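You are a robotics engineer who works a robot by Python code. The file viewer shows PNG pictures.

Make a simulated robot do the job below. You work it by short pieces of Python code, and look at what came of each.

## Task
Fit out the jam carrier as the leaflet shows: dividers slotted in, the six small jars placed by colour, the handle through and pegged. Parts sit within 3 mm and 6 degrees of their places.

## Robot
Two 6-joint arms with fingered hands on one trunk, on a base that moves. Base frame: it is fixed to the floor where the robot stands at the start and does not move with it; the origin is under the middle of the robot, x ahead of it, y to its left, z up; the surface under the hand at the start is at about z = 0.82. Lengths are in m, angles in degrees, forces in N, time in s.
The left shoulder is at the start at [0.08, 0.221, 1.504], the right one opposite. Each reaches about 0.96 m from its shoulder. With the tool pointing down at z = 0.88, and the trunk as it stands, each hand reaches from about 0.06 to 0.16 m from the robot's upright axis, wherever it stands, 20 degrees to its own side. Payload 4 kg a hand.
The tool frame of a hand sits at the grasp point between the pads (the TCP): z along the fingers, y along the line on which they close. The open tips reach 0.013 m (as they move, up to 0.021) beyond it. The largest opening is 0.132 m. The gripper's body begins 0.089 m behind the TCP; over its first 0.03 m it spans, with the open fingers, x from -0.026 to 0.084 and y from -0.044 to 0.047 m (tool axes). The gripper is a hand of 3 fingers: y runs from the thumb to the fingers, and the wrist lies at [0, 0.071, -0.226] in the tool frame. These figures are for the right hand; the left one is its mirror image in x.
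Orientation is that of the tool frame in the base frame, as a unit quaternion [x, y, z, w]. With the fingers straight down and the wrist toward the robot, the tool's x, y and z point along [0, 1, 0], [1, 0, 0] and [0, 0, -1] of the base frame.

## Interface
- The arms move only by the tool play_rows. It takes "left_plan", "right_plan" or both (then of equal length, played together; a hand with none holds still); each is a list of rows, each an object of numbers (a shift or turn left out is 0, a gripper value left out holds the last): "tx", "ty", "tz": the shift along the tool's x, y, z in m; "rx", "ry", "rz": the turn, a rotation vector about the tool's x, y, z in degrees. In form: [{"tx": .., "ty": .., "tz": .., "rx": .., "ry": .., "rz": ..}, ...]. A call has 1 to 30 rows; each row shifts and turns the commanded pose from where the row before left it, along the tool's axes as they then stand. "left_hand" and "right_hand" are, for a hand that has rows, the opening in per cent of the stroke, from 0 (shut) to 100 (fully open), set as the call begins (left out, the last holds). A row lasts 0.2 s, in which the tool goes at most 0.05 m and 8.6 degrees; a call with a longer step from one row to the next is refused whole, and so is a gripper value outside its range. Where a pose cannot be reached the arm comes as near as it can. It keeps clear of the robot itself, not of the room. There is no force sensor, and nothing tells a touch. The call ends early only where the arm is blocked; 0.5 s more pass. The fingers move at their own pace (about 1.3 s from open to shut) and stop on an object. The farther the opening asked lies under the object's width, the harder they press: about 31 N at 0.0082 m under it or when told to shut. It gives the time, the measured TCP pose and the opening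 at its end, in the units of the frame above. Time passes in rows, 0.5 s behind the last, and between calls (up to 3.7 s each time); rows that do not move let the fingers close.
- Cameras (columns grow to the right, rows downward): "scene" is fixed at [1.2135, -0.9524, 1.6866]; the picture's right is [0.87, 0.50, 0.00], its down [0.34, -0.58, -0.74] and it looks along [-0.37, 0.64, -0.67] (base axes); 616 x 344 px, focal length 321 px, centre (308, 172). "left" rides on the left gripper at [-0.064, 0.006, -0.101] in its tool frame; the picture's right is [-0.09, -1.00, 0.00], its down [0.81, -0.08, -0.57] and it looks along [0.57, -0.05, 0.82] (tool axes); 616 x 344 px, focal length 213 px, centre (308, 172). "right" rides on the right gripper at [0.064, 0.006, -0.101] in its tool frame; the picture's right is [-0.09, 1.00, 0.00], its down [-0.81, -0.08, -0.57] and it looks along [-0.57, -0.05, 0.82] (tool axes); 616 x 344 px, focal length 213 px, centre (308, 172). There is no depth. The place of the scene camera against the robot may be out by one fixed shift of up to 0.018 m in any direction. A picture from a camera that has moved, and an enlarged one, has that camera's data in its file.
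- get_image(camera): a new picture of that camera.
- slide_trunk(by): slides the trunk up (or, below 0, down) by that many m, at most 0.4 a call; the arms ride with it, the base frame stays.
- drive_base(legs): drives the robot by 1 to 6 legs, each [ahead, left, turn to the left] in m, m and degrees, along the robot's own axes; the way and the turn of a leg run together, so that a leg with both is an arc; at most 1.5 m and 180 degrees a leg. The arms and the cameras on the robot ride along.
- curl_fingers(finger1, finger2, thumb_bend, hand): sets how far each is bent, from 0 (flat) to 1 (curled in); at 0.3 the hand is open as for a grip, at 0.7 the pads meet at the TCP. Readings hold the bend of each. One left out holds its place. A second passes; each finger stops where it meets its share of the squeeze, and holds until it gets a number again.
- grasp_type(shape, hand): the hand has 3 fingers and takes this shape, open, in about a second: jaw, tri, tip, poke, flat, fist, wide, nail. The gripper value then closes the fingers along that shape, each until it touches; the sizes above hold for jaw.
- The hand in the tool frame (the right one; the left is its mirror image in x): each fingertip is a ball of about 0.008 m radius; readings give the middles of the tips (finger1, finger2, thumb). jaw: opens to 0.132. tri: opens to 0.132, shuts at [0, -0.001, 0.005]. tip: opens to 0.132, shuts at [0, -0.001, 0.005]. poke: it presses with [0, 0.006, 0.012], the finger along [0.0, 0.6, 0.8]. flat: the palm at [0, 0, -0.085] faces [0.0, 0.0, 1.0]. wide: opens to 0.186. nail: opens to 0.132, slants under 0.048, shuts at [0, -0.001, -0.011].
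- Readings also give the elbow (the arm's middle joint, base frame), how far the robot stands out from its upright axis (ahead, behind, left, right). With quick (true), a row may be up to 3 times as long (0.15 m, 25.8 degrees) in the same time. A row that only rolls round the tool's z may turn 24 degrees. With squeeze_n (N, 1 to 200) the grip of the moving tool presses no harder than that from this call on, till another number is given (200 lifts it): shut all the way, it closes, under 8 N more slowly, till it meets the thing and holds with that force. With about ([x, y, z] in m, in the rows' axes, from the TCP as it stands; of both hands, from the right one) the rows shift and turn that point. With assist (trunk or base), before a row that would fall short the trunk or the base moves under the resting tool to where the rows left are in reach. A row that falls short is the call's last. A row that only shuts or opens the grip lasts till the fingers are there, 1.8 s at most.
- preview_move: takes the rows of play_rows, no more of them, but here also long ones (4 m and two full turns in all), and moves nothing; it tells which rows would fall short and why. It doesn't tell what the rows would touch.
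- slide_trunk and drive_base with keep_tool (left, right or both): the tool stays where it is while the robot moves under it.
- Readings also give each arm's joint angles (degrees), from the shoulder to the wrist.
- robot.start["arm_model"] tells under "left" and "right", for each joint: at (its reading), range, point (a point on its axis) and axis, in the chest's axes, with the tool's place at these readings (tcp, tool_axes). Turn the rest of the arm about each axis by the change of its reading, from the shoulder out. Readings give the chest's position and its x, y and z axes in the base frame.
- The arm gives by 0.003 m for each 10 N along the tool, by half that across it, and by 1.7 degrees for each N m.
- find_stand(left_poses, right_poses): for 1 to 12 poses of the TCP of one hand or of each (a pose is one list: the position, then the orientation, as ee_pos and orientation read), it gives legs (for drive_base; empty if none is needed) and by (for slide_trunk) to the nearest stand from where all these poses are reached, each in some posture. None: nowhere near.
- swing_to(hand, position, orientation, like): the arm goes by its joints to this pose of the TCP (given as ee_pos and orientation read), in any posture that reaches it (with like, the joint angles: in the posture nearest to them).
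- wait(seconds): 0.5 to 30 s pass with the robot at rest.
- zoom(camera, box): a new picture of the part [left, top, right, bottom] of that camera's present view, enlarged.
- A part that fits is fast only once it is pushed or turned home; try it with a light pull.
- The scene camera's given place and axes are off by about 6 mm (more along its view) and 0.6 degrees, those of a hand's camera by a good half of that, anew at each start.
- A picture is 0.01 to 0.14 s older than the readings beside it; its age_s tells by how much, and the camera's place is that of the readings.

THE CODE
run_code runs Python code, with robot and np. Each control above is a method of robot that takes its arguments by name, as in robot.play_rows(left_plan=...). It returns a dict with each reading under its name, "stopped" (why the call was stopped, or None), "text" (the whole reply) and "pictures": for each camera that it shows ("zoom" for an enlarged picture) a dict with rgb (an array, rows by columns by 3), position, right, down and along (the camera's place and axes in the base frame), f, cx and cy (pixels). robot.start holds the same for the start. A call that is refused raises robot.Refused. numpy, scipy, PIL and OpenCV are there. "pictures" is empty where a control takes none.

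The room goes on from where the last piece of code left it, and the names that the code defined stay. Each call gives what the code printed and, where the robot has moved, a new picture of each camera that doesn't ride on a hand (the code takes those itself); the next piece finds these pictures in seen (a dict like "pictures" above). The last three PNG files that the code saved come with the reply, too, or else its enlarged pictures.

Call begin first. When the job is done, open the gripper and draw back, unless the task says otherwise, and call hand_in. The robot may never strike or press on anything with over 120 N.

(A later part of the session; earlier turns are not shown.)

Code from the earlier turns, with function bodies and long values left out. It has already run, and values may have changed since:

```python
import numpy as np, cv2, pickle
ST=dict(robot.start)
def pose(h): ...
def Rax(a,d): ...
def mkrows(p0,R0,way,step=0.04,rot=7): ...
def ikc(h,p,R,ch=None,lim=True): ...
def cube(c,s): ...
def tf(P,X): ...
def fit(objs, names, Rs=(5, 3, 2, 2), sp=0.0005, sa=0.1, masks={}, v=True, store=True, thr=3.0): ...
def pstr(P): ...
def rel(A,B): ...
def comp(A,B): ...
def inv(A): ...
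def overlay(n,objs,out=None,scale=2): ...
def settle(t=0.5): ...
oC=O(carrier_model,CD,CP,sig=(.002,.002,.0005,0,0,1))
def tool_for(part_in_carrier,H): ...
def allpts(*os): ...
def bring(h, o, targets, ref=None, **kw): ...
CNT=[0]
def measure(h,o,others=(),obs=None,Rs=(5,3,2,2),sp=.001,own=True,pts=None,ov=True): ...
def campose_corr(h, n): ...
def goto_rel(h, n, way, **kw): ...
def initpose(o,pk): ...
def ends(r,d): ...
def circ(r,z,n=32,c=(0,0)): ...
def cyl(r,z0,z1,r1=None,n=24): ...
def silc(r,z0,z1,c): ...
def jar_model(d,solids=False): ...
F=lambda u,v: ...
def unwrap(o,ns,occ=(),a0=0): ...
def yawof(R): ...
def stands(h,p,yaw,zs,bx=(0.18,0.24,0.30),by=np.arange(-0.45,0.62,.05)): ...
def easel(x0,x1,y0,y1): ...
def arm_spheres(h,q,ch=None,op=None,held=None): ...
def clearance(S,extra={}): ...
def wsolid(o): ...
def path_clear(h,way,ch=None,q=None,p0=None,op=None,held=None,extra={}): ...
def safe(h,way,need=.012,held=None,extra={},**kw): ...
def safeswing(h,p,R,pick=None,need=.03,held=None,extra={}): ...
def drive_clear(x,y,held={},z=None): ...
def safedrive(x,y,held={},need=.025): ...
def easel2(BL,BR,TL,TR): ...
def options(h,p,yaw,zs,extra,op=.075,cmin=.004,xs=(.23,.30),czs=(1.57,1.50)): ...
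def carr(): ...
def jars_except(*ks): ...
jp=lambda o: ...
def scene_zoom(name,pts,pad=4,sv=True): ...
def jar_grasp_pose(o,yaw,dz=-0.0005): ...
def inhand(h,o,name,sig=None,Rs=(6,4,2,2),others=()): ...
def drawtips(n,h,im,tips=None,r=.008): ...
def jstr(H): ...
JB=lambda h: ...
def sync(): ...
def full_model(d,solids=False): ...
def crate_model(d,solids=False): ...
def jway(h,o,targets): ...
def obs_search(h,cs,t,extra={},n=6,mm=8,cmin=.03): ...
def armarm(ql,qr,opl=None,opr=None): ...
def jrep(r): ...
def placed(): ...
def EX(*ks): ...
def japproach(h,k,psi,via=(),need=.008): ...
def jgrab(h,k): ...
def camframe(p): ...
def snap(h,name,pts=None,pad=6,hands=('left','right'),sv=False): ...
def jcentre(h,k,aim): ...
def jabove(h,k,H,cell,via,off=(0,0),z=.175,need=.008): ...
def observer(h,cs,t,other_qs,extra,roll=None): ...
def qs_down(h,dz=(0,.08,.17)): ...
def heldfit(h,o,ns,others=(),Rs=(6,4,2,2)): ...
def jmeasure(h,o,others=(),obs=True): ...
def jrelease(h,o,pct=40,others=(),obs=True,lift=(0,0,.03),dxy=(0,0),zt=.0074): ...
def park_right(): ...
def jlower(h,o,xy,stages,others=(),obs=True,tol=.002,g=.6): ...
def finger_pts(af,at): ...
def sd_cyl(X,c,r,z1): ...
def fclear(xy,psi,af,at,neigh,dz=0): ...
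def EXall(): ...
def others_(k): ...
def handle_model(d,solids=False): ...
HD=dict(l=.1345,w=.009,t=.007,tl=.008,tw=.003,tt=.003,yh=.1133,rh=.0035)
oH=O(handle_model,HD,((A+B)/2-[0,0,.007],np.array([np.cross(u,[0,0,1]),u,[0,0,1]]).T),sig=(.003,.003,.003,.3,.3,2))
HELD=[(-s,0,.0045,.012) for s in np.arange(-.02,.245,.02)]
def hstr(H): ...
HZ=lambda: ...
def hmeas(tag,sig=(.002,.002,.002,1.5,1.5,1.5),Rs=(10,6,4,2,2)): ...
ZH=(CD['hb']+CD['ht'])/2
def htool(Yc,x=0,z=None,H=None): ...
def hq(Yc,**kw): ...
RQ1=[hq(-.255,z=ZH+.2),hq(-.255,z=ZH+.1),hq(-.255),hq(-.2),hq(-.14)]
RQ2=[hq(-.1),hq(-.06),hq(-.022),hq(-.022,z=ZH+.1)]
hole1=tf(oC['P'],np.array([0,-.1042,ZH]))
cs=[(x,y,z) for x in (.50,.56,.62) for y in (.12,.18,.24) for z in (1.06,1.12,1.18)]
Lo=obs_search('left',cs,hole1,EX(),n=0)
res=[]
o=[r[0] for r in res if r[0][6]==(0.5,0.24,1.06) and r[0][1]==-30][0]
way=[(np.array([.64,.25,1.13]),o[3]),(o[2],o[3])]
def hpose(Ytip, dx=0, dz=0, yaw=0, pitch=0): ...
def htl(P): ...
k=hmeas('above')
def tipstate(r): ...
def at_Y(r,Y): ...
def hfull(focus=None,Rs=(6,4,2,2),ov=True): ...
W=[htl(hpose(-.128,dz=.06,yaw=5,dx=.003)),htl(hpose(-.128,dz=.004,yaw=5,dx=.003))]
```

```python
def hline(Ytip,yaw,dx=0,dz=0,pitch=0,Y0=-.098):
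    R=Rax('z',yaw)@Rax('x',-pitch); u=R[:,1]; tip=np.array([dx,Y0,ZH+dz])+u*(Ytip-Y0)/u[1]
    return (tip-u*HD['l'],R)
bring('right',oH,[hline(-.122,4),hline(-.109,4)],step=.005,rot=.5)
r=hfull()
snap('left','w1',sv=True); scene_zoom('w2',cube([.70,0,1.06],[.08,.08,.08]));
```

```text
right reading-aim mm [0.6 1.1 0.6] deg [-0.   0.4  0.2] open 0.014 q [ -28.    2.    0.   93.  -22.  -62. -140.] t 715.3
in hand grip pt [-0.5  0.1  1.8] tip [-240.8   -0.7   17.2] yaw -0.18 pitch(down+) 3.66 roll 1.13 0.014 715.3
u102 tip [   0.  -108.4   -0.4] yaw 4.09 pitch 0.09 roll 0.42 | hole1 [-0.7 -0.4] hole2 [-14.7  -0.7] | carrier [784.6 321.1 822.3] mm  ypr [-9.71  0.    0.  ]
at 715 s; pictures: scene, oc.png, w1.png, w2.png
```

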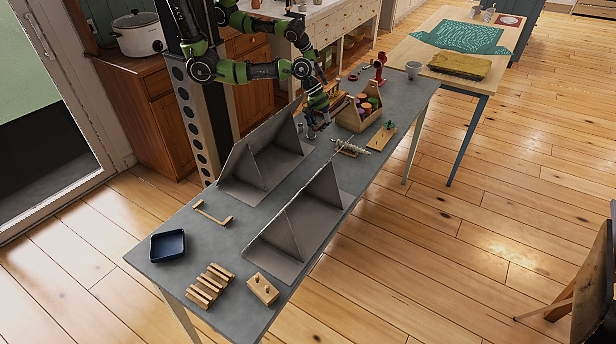

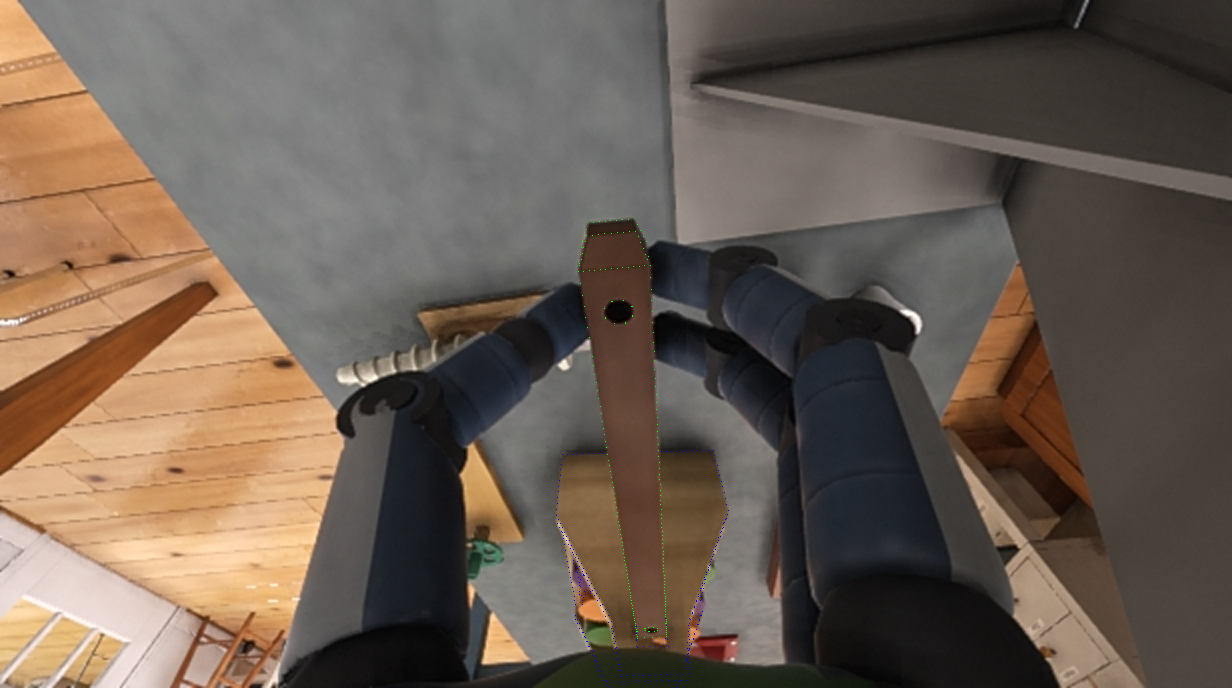

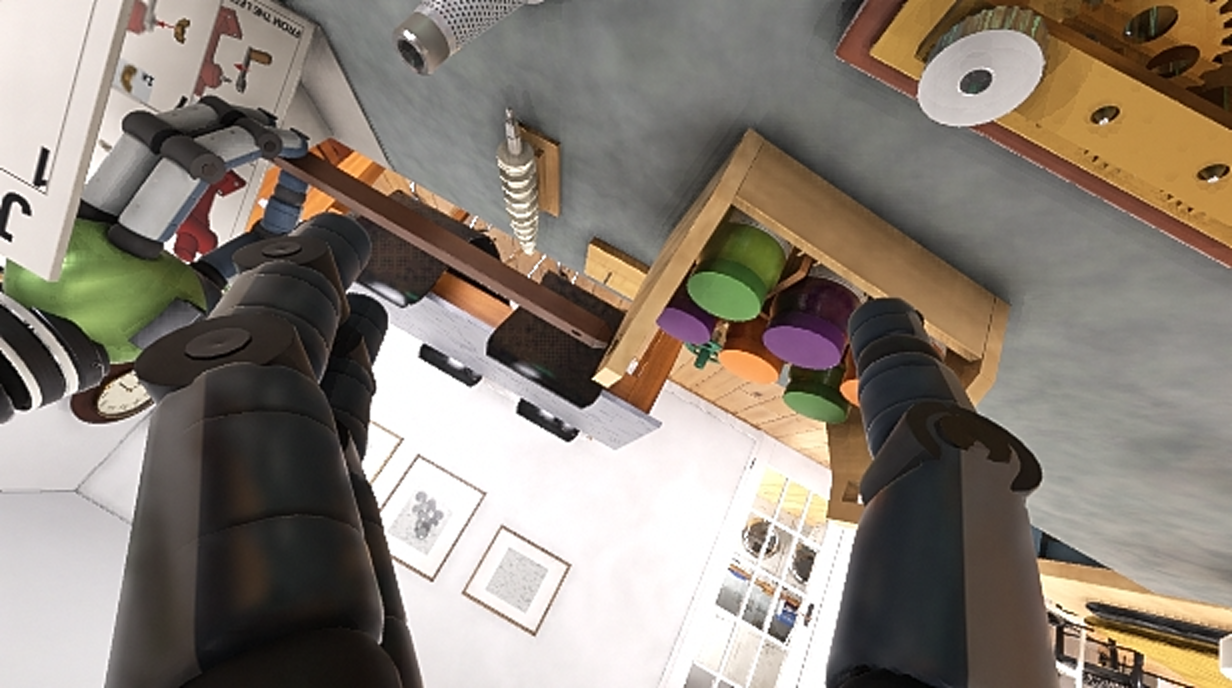

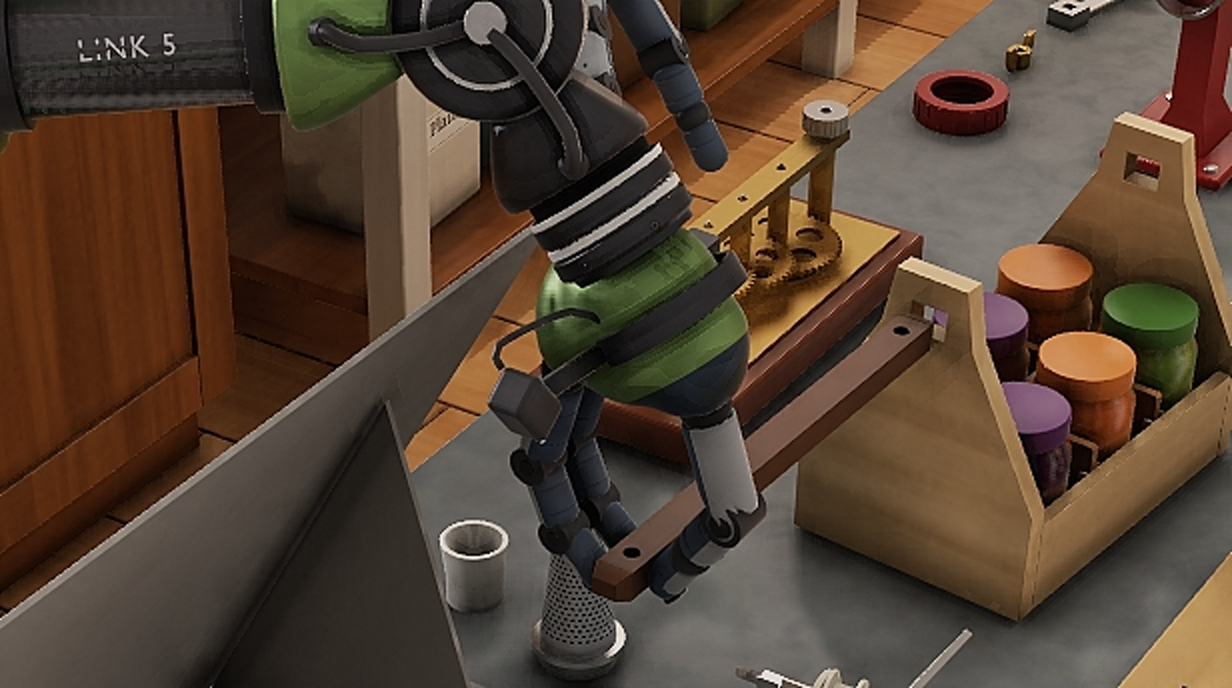

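```python
print(path_clear('right',[htl(hline(-.085,3.6)),htl(hline(-.05,3.2)),htl(hline(-.0,2))]))
bring('right',oH,[hline(-.1,3.9,dz=.0003),hline(-.085,3.6,dz=.0003)],step=.003,rot=.5)
r=hfull()
```

```text
((0.009, 'near easel'), 34, array([ -40.0291,   12.8892,    0.    ,   79.1633,  -29.3885,  -65.0861, -124.5453]))
right reading-aim mm [ 0.2 -0.9 -0.1] deg [-0.1 -0.4 -0. ] open 0.014 q [ -32.    4.    0.   91.  -25.  -62. -135.] t 718.1
in hand grip pt [-0.6  0.1  2. ] tip [-241.    -0.6   15.6] yaw -0.18 pitch(down+) 3.24 roll 0.97 0.014 718.1
u103 tip [ -0.2 -84.7  -0.7] yaw 3.49 pitch 0.13 roll -0.37 | hole1 [ 0.6 -0.7] hole2 [-11.3  -1.2] | carrier [784.3 321.3 822.5] mm  ypr [-9.64  0.    0.  ]
at 718 s; pictures: scene, oa.png, ob.png, oc.png
```

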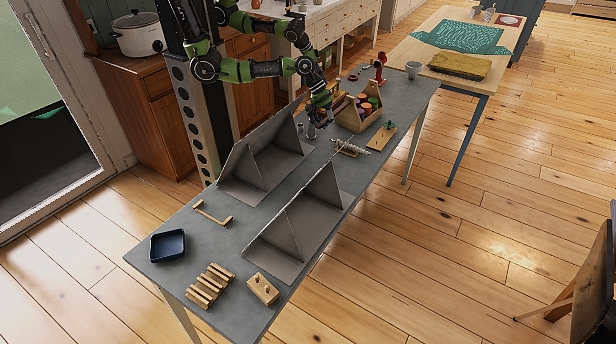

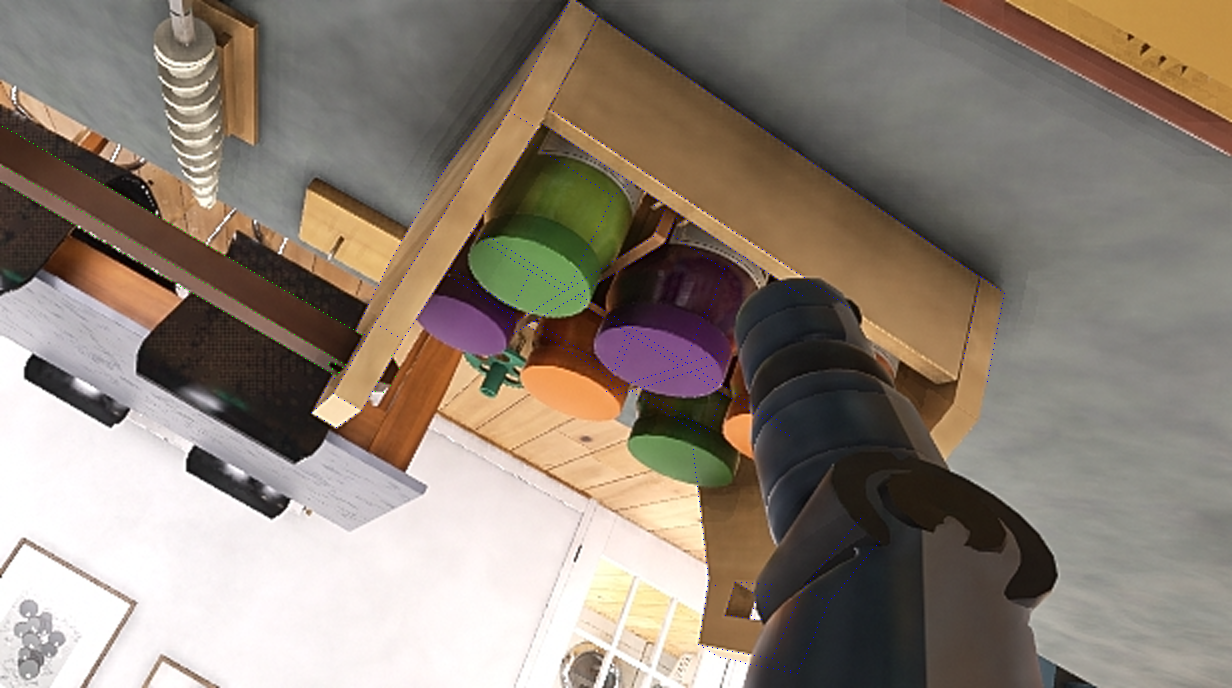

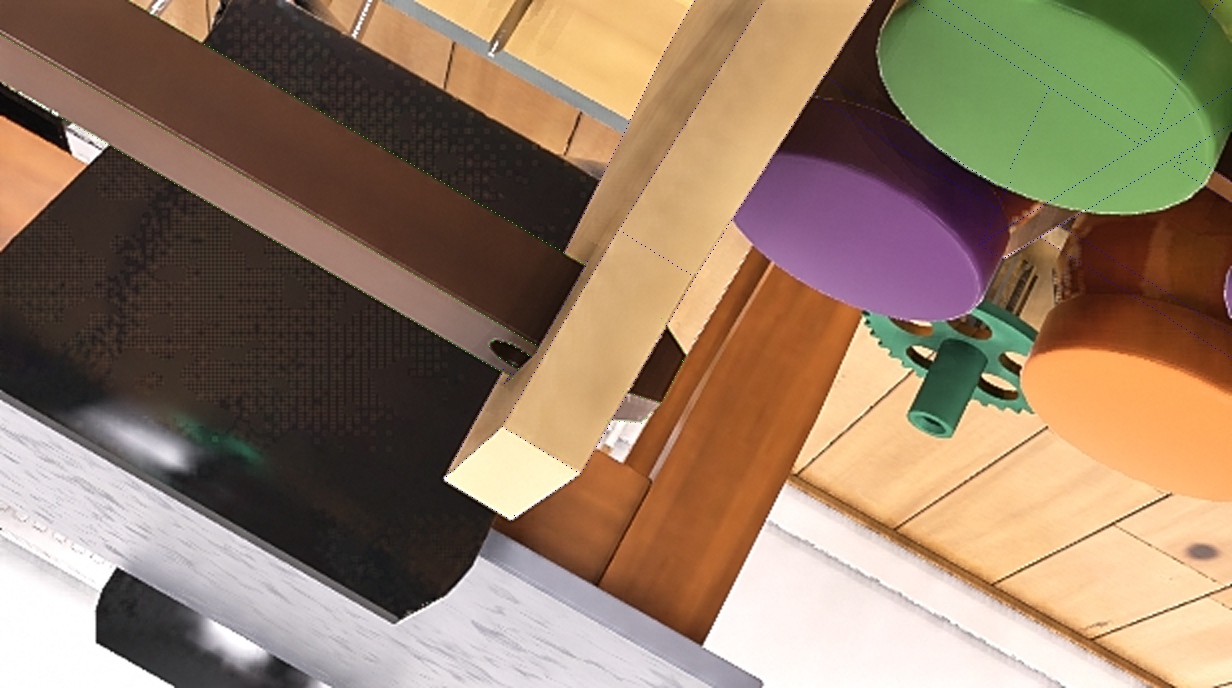

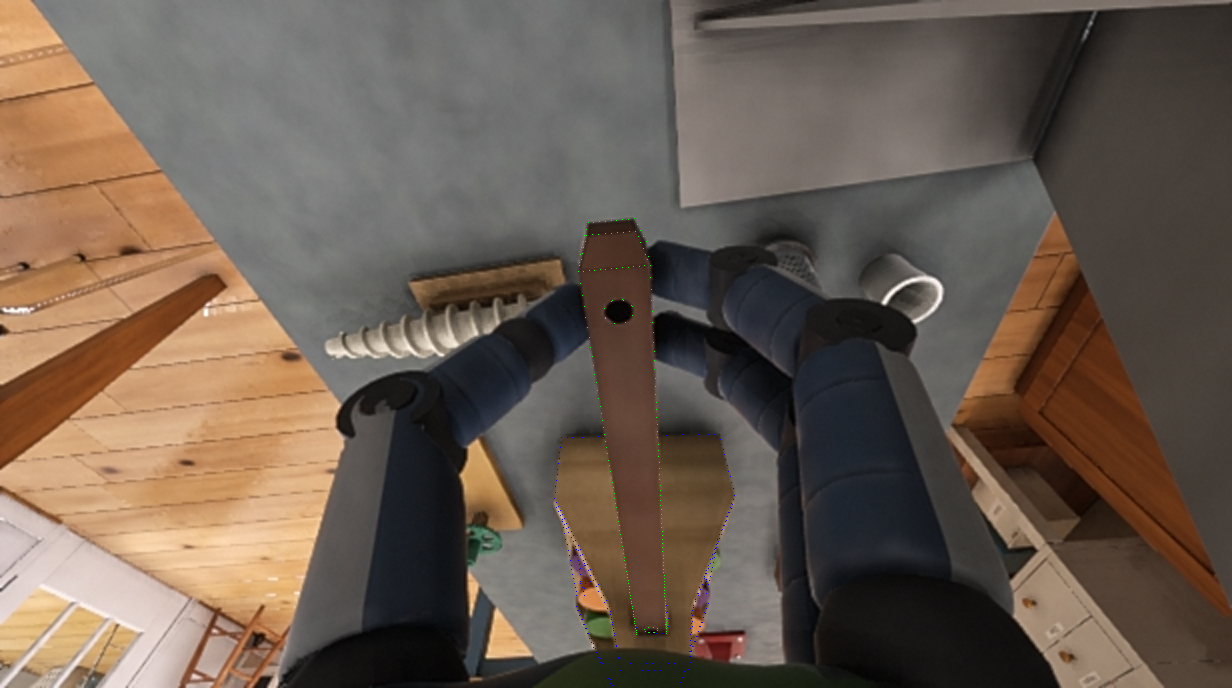

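```python
def occl():
    out=[]
    for j in placed():
        k=dict(j); k['use']=False; k['sig']=np.zeros(6); out.append(k)
    return out
def hfull(focus=None,Rs=(6,4,2,2),ov=True):
    k=hmeas('in hand',Rs=(8,5,3,2,2)); tip=tf(comp(pose('right'),oH['H']),np.array([0,HD['l']-.01,0]))
    snap('left',k+'a',np.r_[allpts(oC),cube(tip,[.02,.05,.02])],pad=3); snap('left',k+'b',cube(tip if focus is None else focus,[.025,.04,.025]),pad=2)
    oH['piv']=np.array([0,-.1064,0]); oH['sig']=np.array([.002,.002,.002,.6,.6,.6]); oC['sig']=np.array([.002,.002,.001,0,0,.4])
    r=heldfit('right',oH,[k+'c',k+'d',k+'a',k+'b'],occl(),Rs=Rs); t,yw,pt,rl=tipstate(r)
    print(k,'tip',(t*1e3).round(1),'yaw %.2f pitch %.2f roll %.2f'%(yw,pt,rl),'| hole1',at_Y(r,-.098),'hole2',at_Y(r,.098),'| carrier',pstr(oC['P']))
    if ov: overlay(k+'a',[oC,oH]+occl(),'oa'); overlay(k+'b',[oC,oH]+occl(),'ob'); overlay(k+'c',[oC,oH]+occl(),'oc')
    return r
for Yt,yw in ((-.055,3.3),(-.02,2.6),(.015,1.4)):
    c0=oC['P'][0].copy()
    bring('right',oH,[hline(Yt,yw)],step=.004,rot=.3)
    r=hfull()
    if np.linalg.norm(oC['P'][0]-c0)>.003 or abs(tipstate(r)[0][1]-Yt)>.003: print('check'); break
```

```text
right reading-aim mm [ 0.1  1.6 -1.2] deg [ 0.  -0.   0.1] open 0.014 q [ -35.    6.    0.   87.  -26.  -63. -132.] t 720.7
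in hand grip pt [-0.8  0.1  2. ] tip [-241.4   -0.4   11.3] yaw -0.13 pitch(down+) 2.21 roll 0.52 0.014 720.7
u104 tip [ -2.7 -54.9  -0.6] yaw 3.46 pitch 0.07 roll -0.04 | hole1 [-0.1 -0.6] hole2 [-11.9  -0.8] | carrier [783.5 321.2 821.6] mm  ypr [-9.73  0.    0.  ]
right reading-aim mm [-1.1 -0.7 -0.2] deg [ 0.3  0.3 -0.1] open 0.014 q [ -38.   10.    0.   83.  -28.  -65. -127.] t 723.7
in hand grip pt [-0.6  0.1  2.2] tip [-240.7   -1.5   20.4] yaw -0.39 pitch(down+) 4.32 roll 1.11 0.014 723.7
u105 tip [ -3.6 -20.3  -2.1] yaw 2.52 pitch 0.60 roll -0.37 | hole1 [-0.2 -1.3] hole2 [-8.8 -3.3] | carrier [783.8 320.7 821. ] mm  ypr [-9.77  0.    0.  ]
right reading-aim mm [ 0.1 -2.2  2. ] deg [-0.4 -0.1 -0.3] open 0.014 q [ -41.   14.    0.   78.  -30.  -65. -122.] t 726.4
in hand grip pt [-0.5  0.1  1.8] tip [-240.7    0.7   18.3] yaw 0.13 pitch(down+) 3.94 roll 1.06 0.014 726.4
u106 tip [-1.6 14.   0.3] yaw 1.28 pitch -0.17 roll 0.36 | hole1 [ 1. -0.] hole2 [-3.4  0.6] | carrier [784.3 320.7 821.4] mm  ypr [-9.6  0.   0. ]
at 726 s; pictures: scene, oa.png, ob.png, oc.png
```

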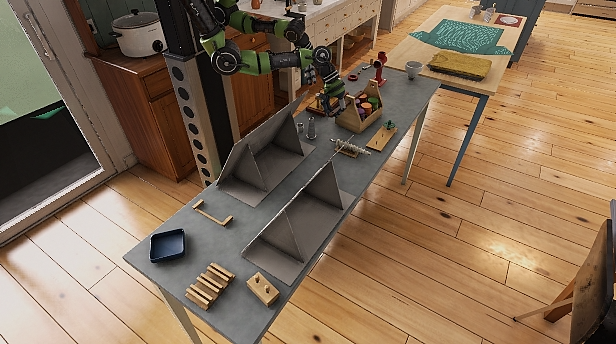

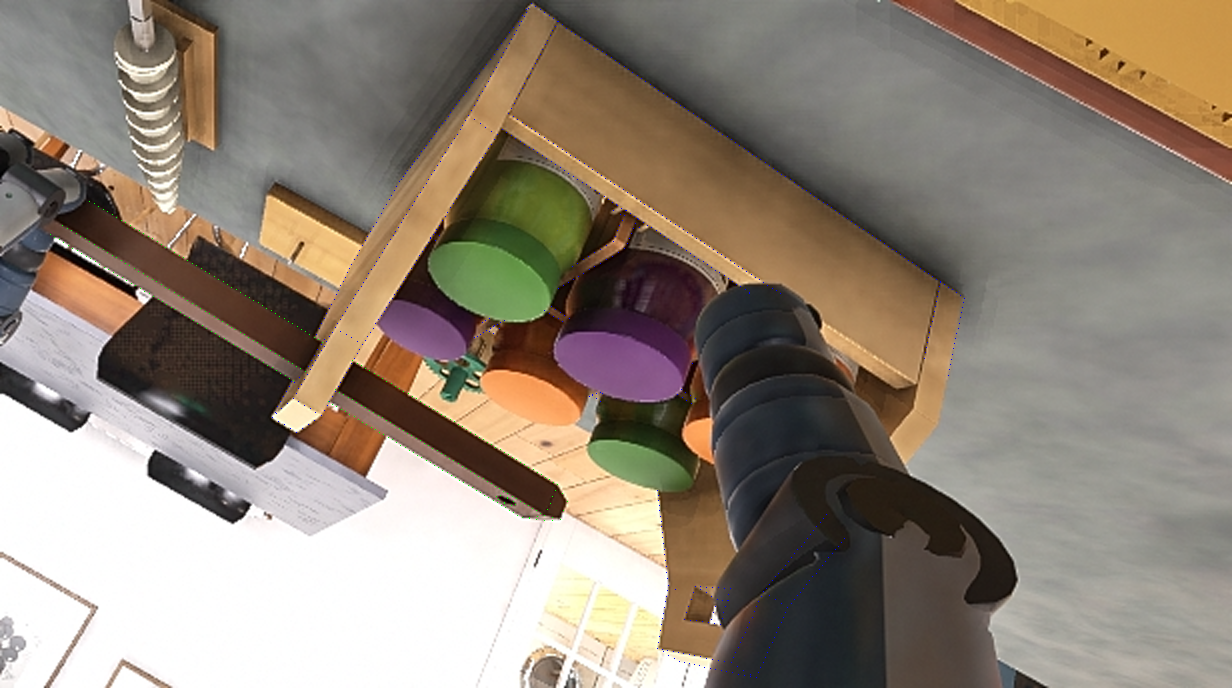

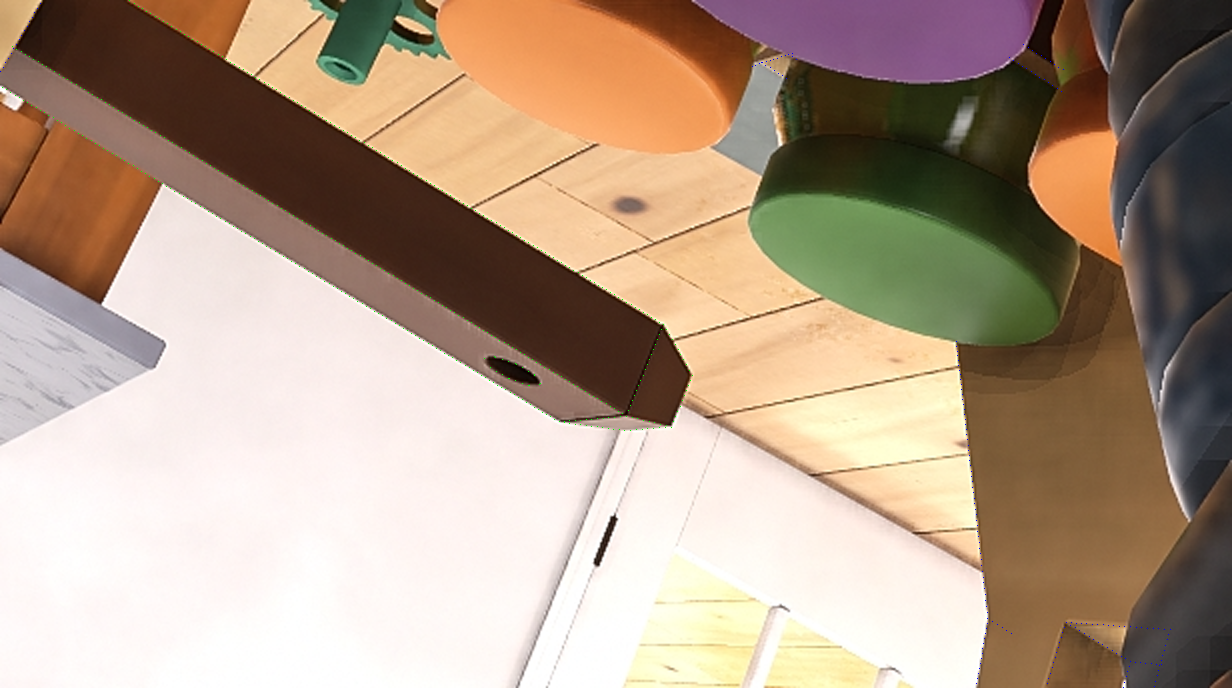

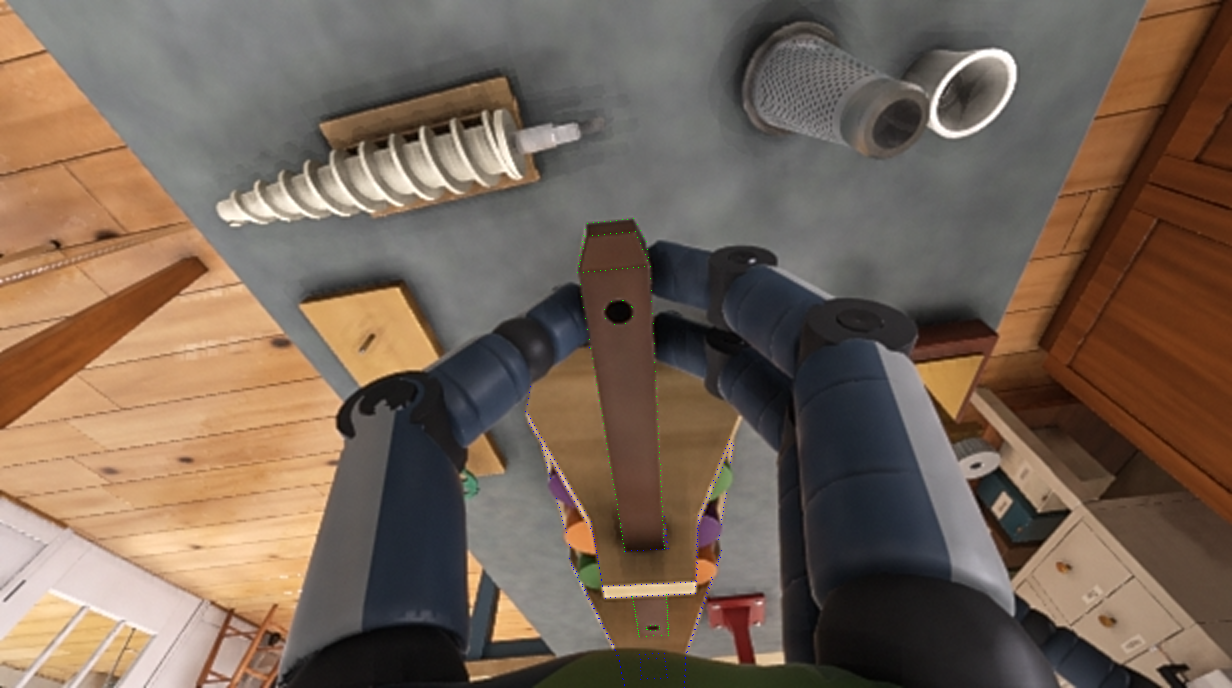

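```python
hole2=tf(oC['P'],np.array([0,.0923,ZH]))
RQ=[np.array(ST['right_joint angles']),hq(-.06),hq(-.022),hq(-.022,z=ZH+.1)]
observer('left',[(.54,.34,1.10),(.55,.38,1.10),(.53,.32,1.08)],hole2,RQ,EX()); settle()
bring('right',oH,[hline(.05,.4)],step=.004,rot=.3)
r=hfull(focus=hole2-oC['P'][1][:,1]*.02)
bring('right',oH,[hline(.08,0,dz=-.0003)],step=.004,rot=.3)
r=hfull(focus=hole2)
```

```text
observer (0.53, 0.32, 1.08) -30 arm-arm 0.059 (0.052, 'gearbar') 21
left at [0.6205 0.2824 1.0227] err mm [-13.5 -70.3  -7.7] deg [  0.1  -1.4 -12.9] open 0.1319 q [ 16. -32.   0. 126. -17. -67. -73.] t 728.2
right reading-aim mm [0.4 1.  0.7] deg [0.1 0.4 0.3] open 0.014 q [ -44.   19.    0.   71.  -32.  -66. -118.] t 731.6
in hand grip pt [-0.7  0.2  2. ] tip [-241.2   -0.2   14.5] yaw -0.09 pitch(down+) 2.98 roll 0.97 0.014 731.6
u107 tip [-2.1 51.  -0.7] yaw 0.54 pitch 0.05 roll 0.10 | hole1 [-0.7 -0.6] hole2 [-2.5 -0.7] | carrier [783.9 320.4 822.3] mm  ypr [-9.62  0.    0.  ]
right reading-aim mm [-0.6 -1.1 -0.2] deg [-0.1 -0.3 -0.5] open 0.014 q [ -46.   23.    0.   64.  -34.  -65. -113.] t 734.2
in hand grip pt [-0.7  0.2  2.1] tip [-240.9   -0.9   19.1] yaw -0.25 pitch(down+) 4.04 roll 1.24 0.014 734.2
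u108 tip [ 2.5 80.  -0.9] yaw -0.58 pitch 0.06 roll -0.17 | hole1 [ 0.7 -0.7] hole2 [ 2.7 -0.9] | carrier [784.1 321.1 822.3] mm  ypr [-9.68  0.    0.  ]
at 734 s; pictures: scene, oa.png, ob.png, oc.png
```

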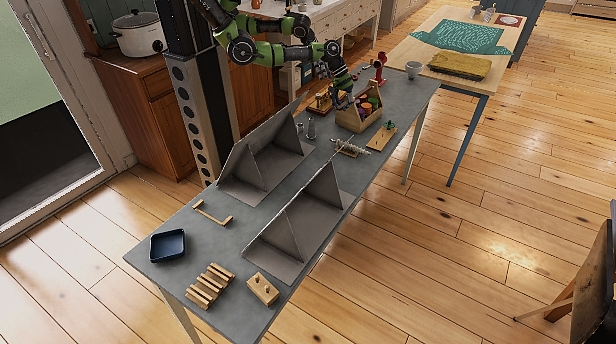

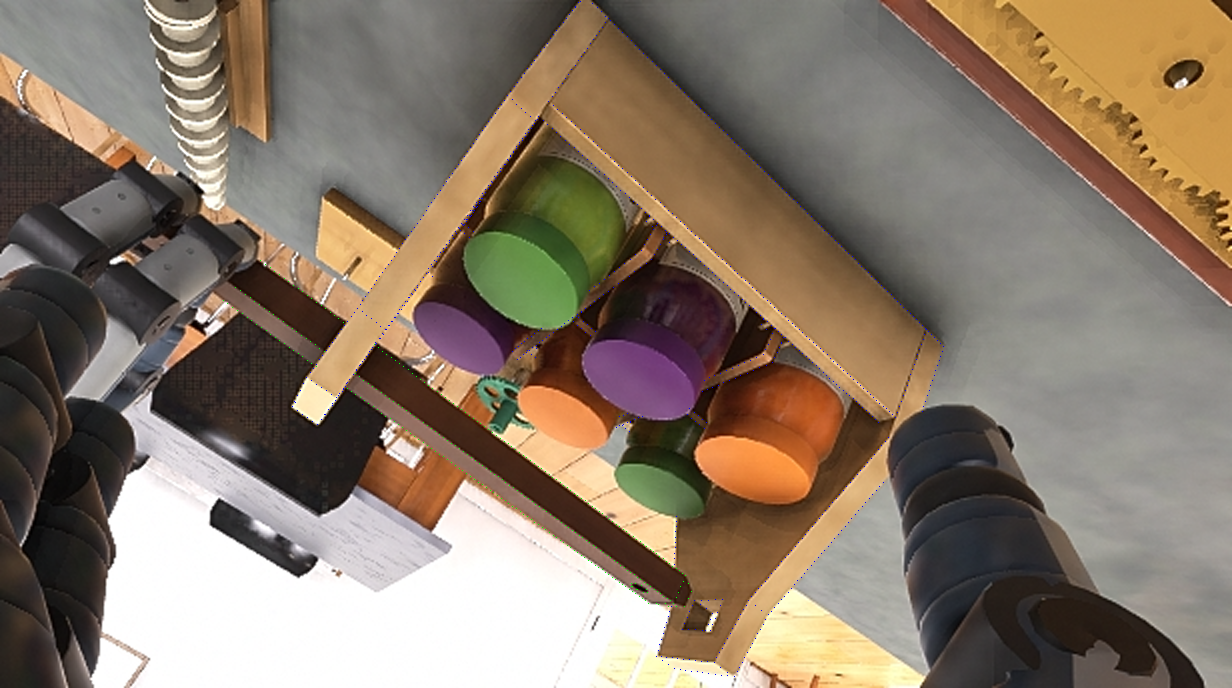

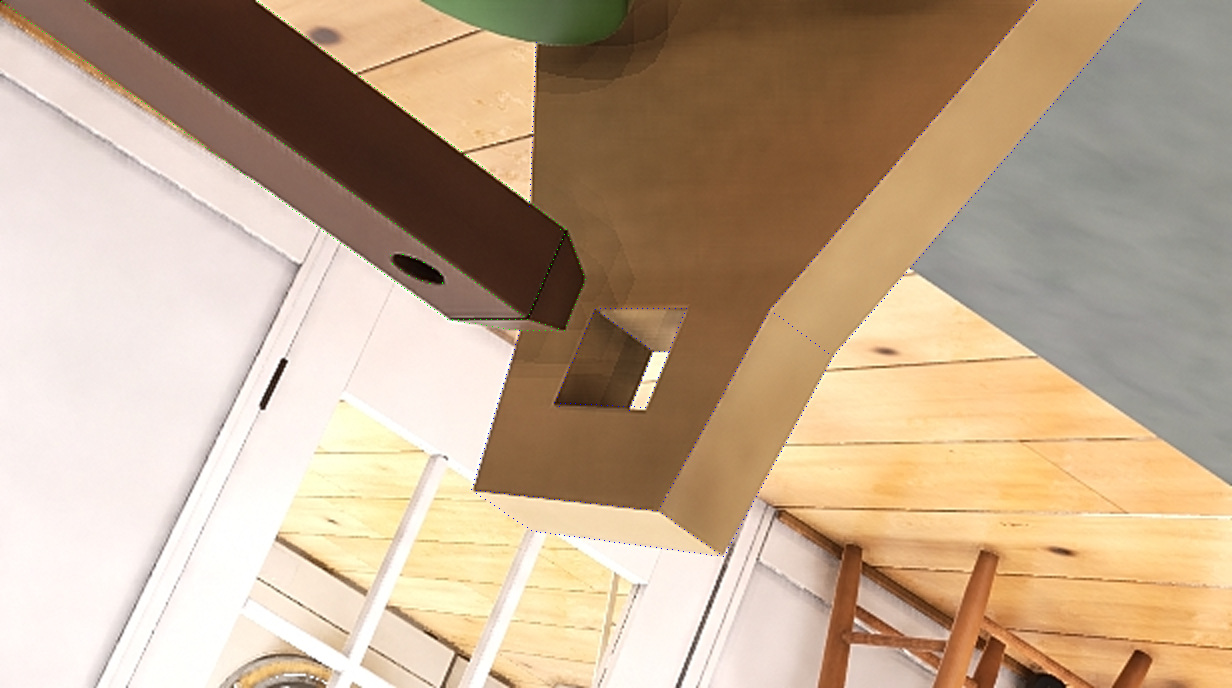

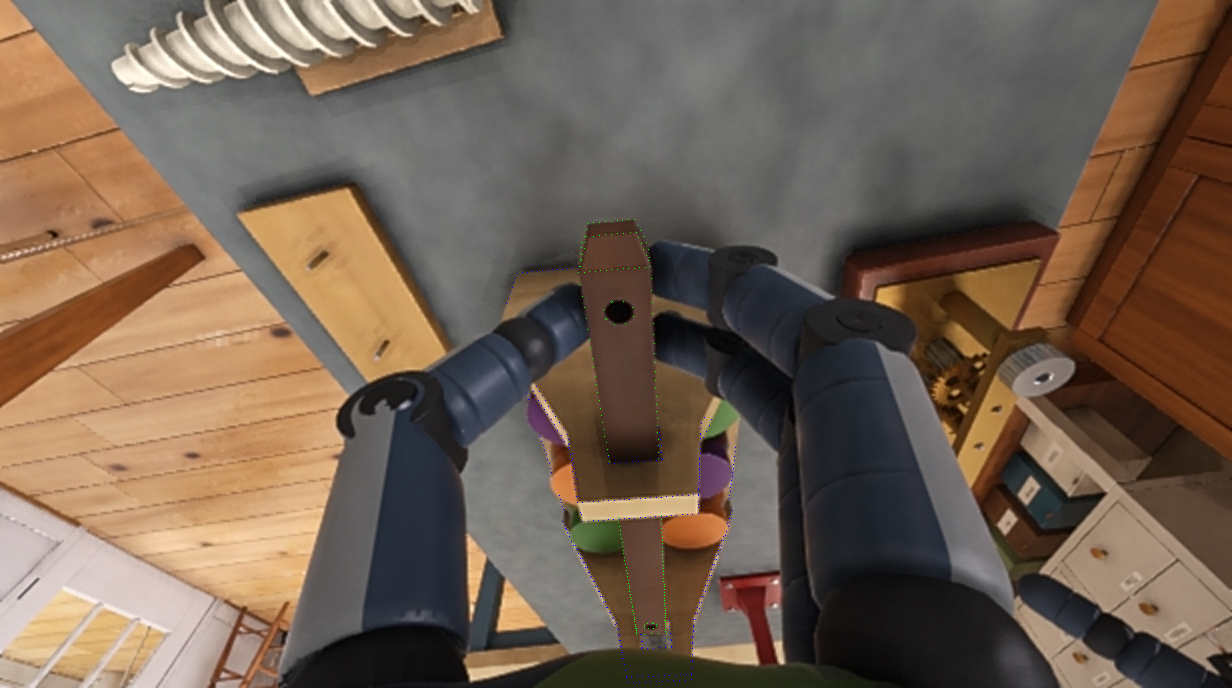

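```python
pl,Rl=pose('left'); rows,_=mkrows(pl,Rl,[(pl+[.0135,.07,.008],Rax('z',12.9)@Rl)],.03,7)
print(robot.preview_move(left_plan=rows)['text'][:900])
bring('right',oH,[hline(.088,-.2,dx=.0002,dz=-.0005)],step=.003,rot=.3)
r=hfull(focus=hole2)
```

```text
left hand would fall short: row 1, 2, 3 (row 1: the arm would meet the robot's body; short by 0.022 m and 4.0 degrees; the last pose is in reach with the trunk moved by -0.1 m; with assist the robot looks for a place from which the rows are in reach)
left fingertips at the last pose, as now bent (base frame): [[0.657, 0.286, 1.052], [0.674, 0.299, 1.063], [0.607, 0.415, 0.996]]
right reading-aim mm [0.1 1.  1. ] deg [-0.1 -0.   0.2] open 0.014 q [ -47.   25.    0.   62.  -34.  -65. -113.] t 735.7
in hand grip pt [-0.8  0.4  1.8] tip [-241.4    0.2   11. ] yaw -0.05 pitch(down+) 2.19 roll -0.37 0.014 735.7
u109 tip [ 0.1 88.4  0.7] yaw 0.00 pitch -0.17 roll 0.37 | hole1 [0.1 0.2] hole2 [0.1 0.7] | carrier [784.  320.7 822.4] mm  ypr [-9.67  0.    0.  ]
at 736 s; pictures: scene, oa.png, ob.png, oc.png
```

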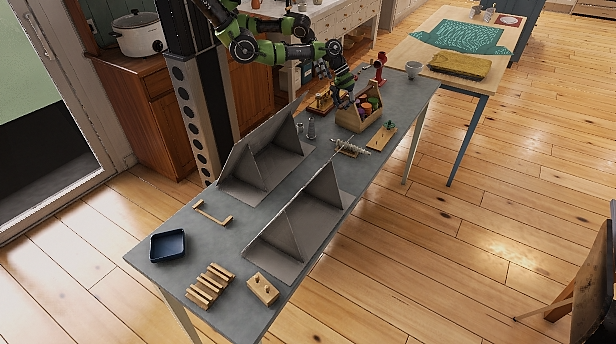

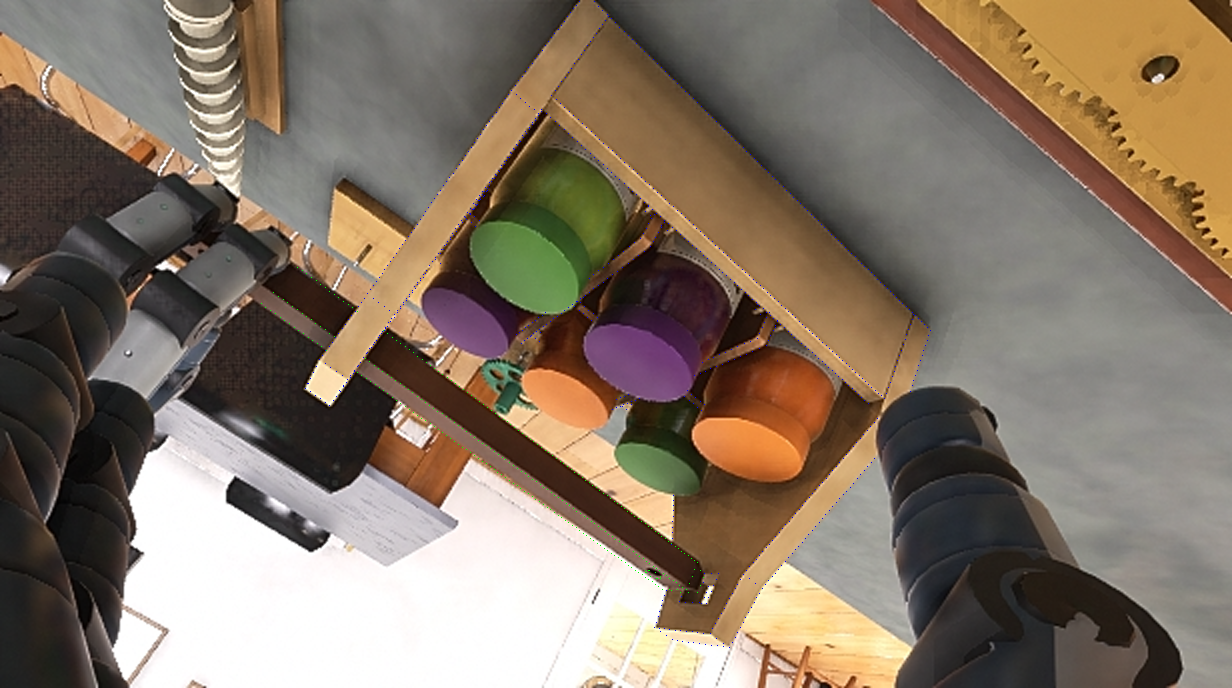

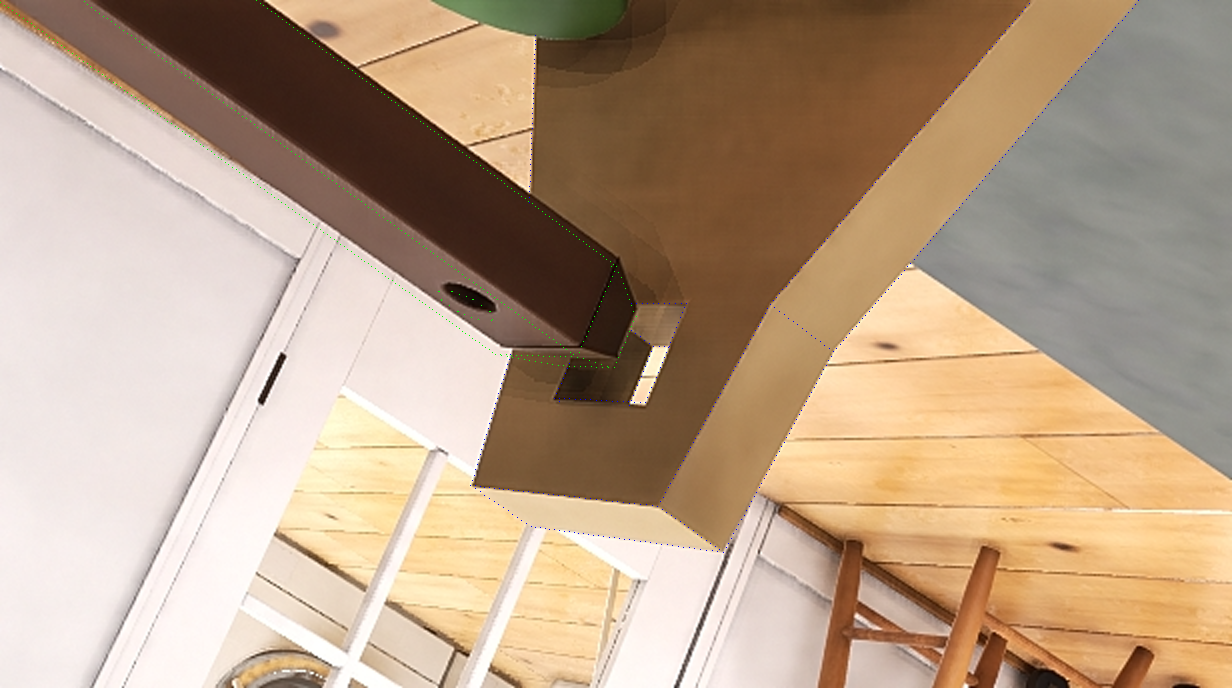

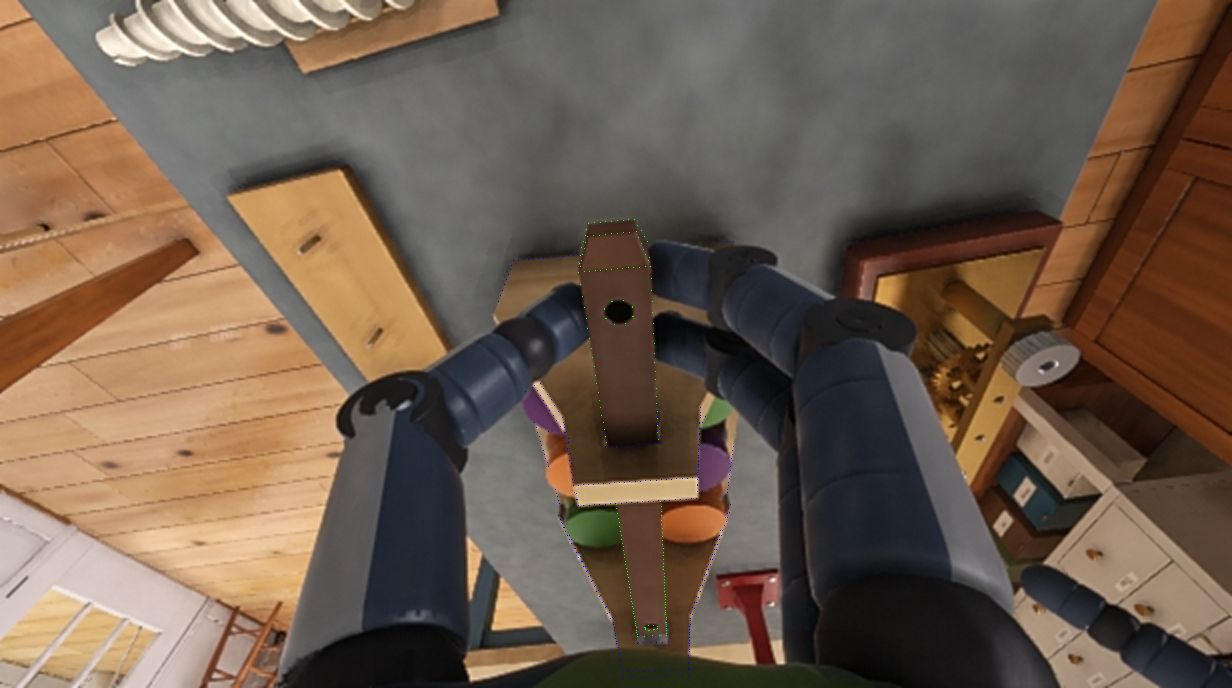

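```python
def hfull(focus=None,Rs=(10,7,4,2,2),ov=True,k=None):
    if k is None:
        CNT[0]+=1; k='u%d'%CNT[0]; snap('right',k+'c'); snap('right',k+'d',HZ(),pad=2); tip=tf(comp(pose('right'),oH['H']),np.array([0,HD['l']-.01,0]))
        snap('left',k+'a',np.r_[allpts(oC),cube(tip,[.02,.05,.02])],pad=3); snap('left',k+'b',cube(tip if focus is None else focus,[.025,.04,.025]),pad=2)
    oH['piv']=np.array([0,-.1064,0]); oH['sig']=np.array([.002,.002,.002,.8,.8,.8]); oC['sig']=np.array([.002,.002,.001,0,0,.4])
    r=heldfit('right',oH,[k+'c',k+'d',k+'a',k+'b'],occl(),Rs=Rs); t,yw,pt,rl=tipstate(r)
    print(k,'tip',(t*1e3).round(1),'yaw %.2f pitch %.2f roll %.2f'%(yw,pt,rl),'| hole1',at_Y(r,-.098),'hole2',at_Y(r,.098),'| carrier',pstr(oC['P']),hstr(oH['H']))
    if ov: overlay(k+'a',[oC,oH]+occl(),'oa'); overlay(k+'b',[oC,oH]+occl(),'ob'); overlay(k+'c',[oC,oH]+occl(),'oc')
    return r
oH['H']=comp(oH['H'],(np.array([0,0,-.0008]),Rax('x',-.2)))
r=hfull(k='u109')
```

```text
u109 tip [ 0.5 88.2 -0.8] yaw -0.07 pitch 0.28 roll 0.16 | hole1 [0.2 0.1] hole2 [ 0.5 -0.8] | carrier [784.  320.6 822.4] mm  ypr [-9.67  0.    0.  ] grip pt [-0.4  0.2  1.6] tip [-240.8   -0.6   16.5] yaw -0.19 pitch(down+) 3.55 roll 0.50
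at 736 s; pictures: oa.png, ob.png, oc.png
```

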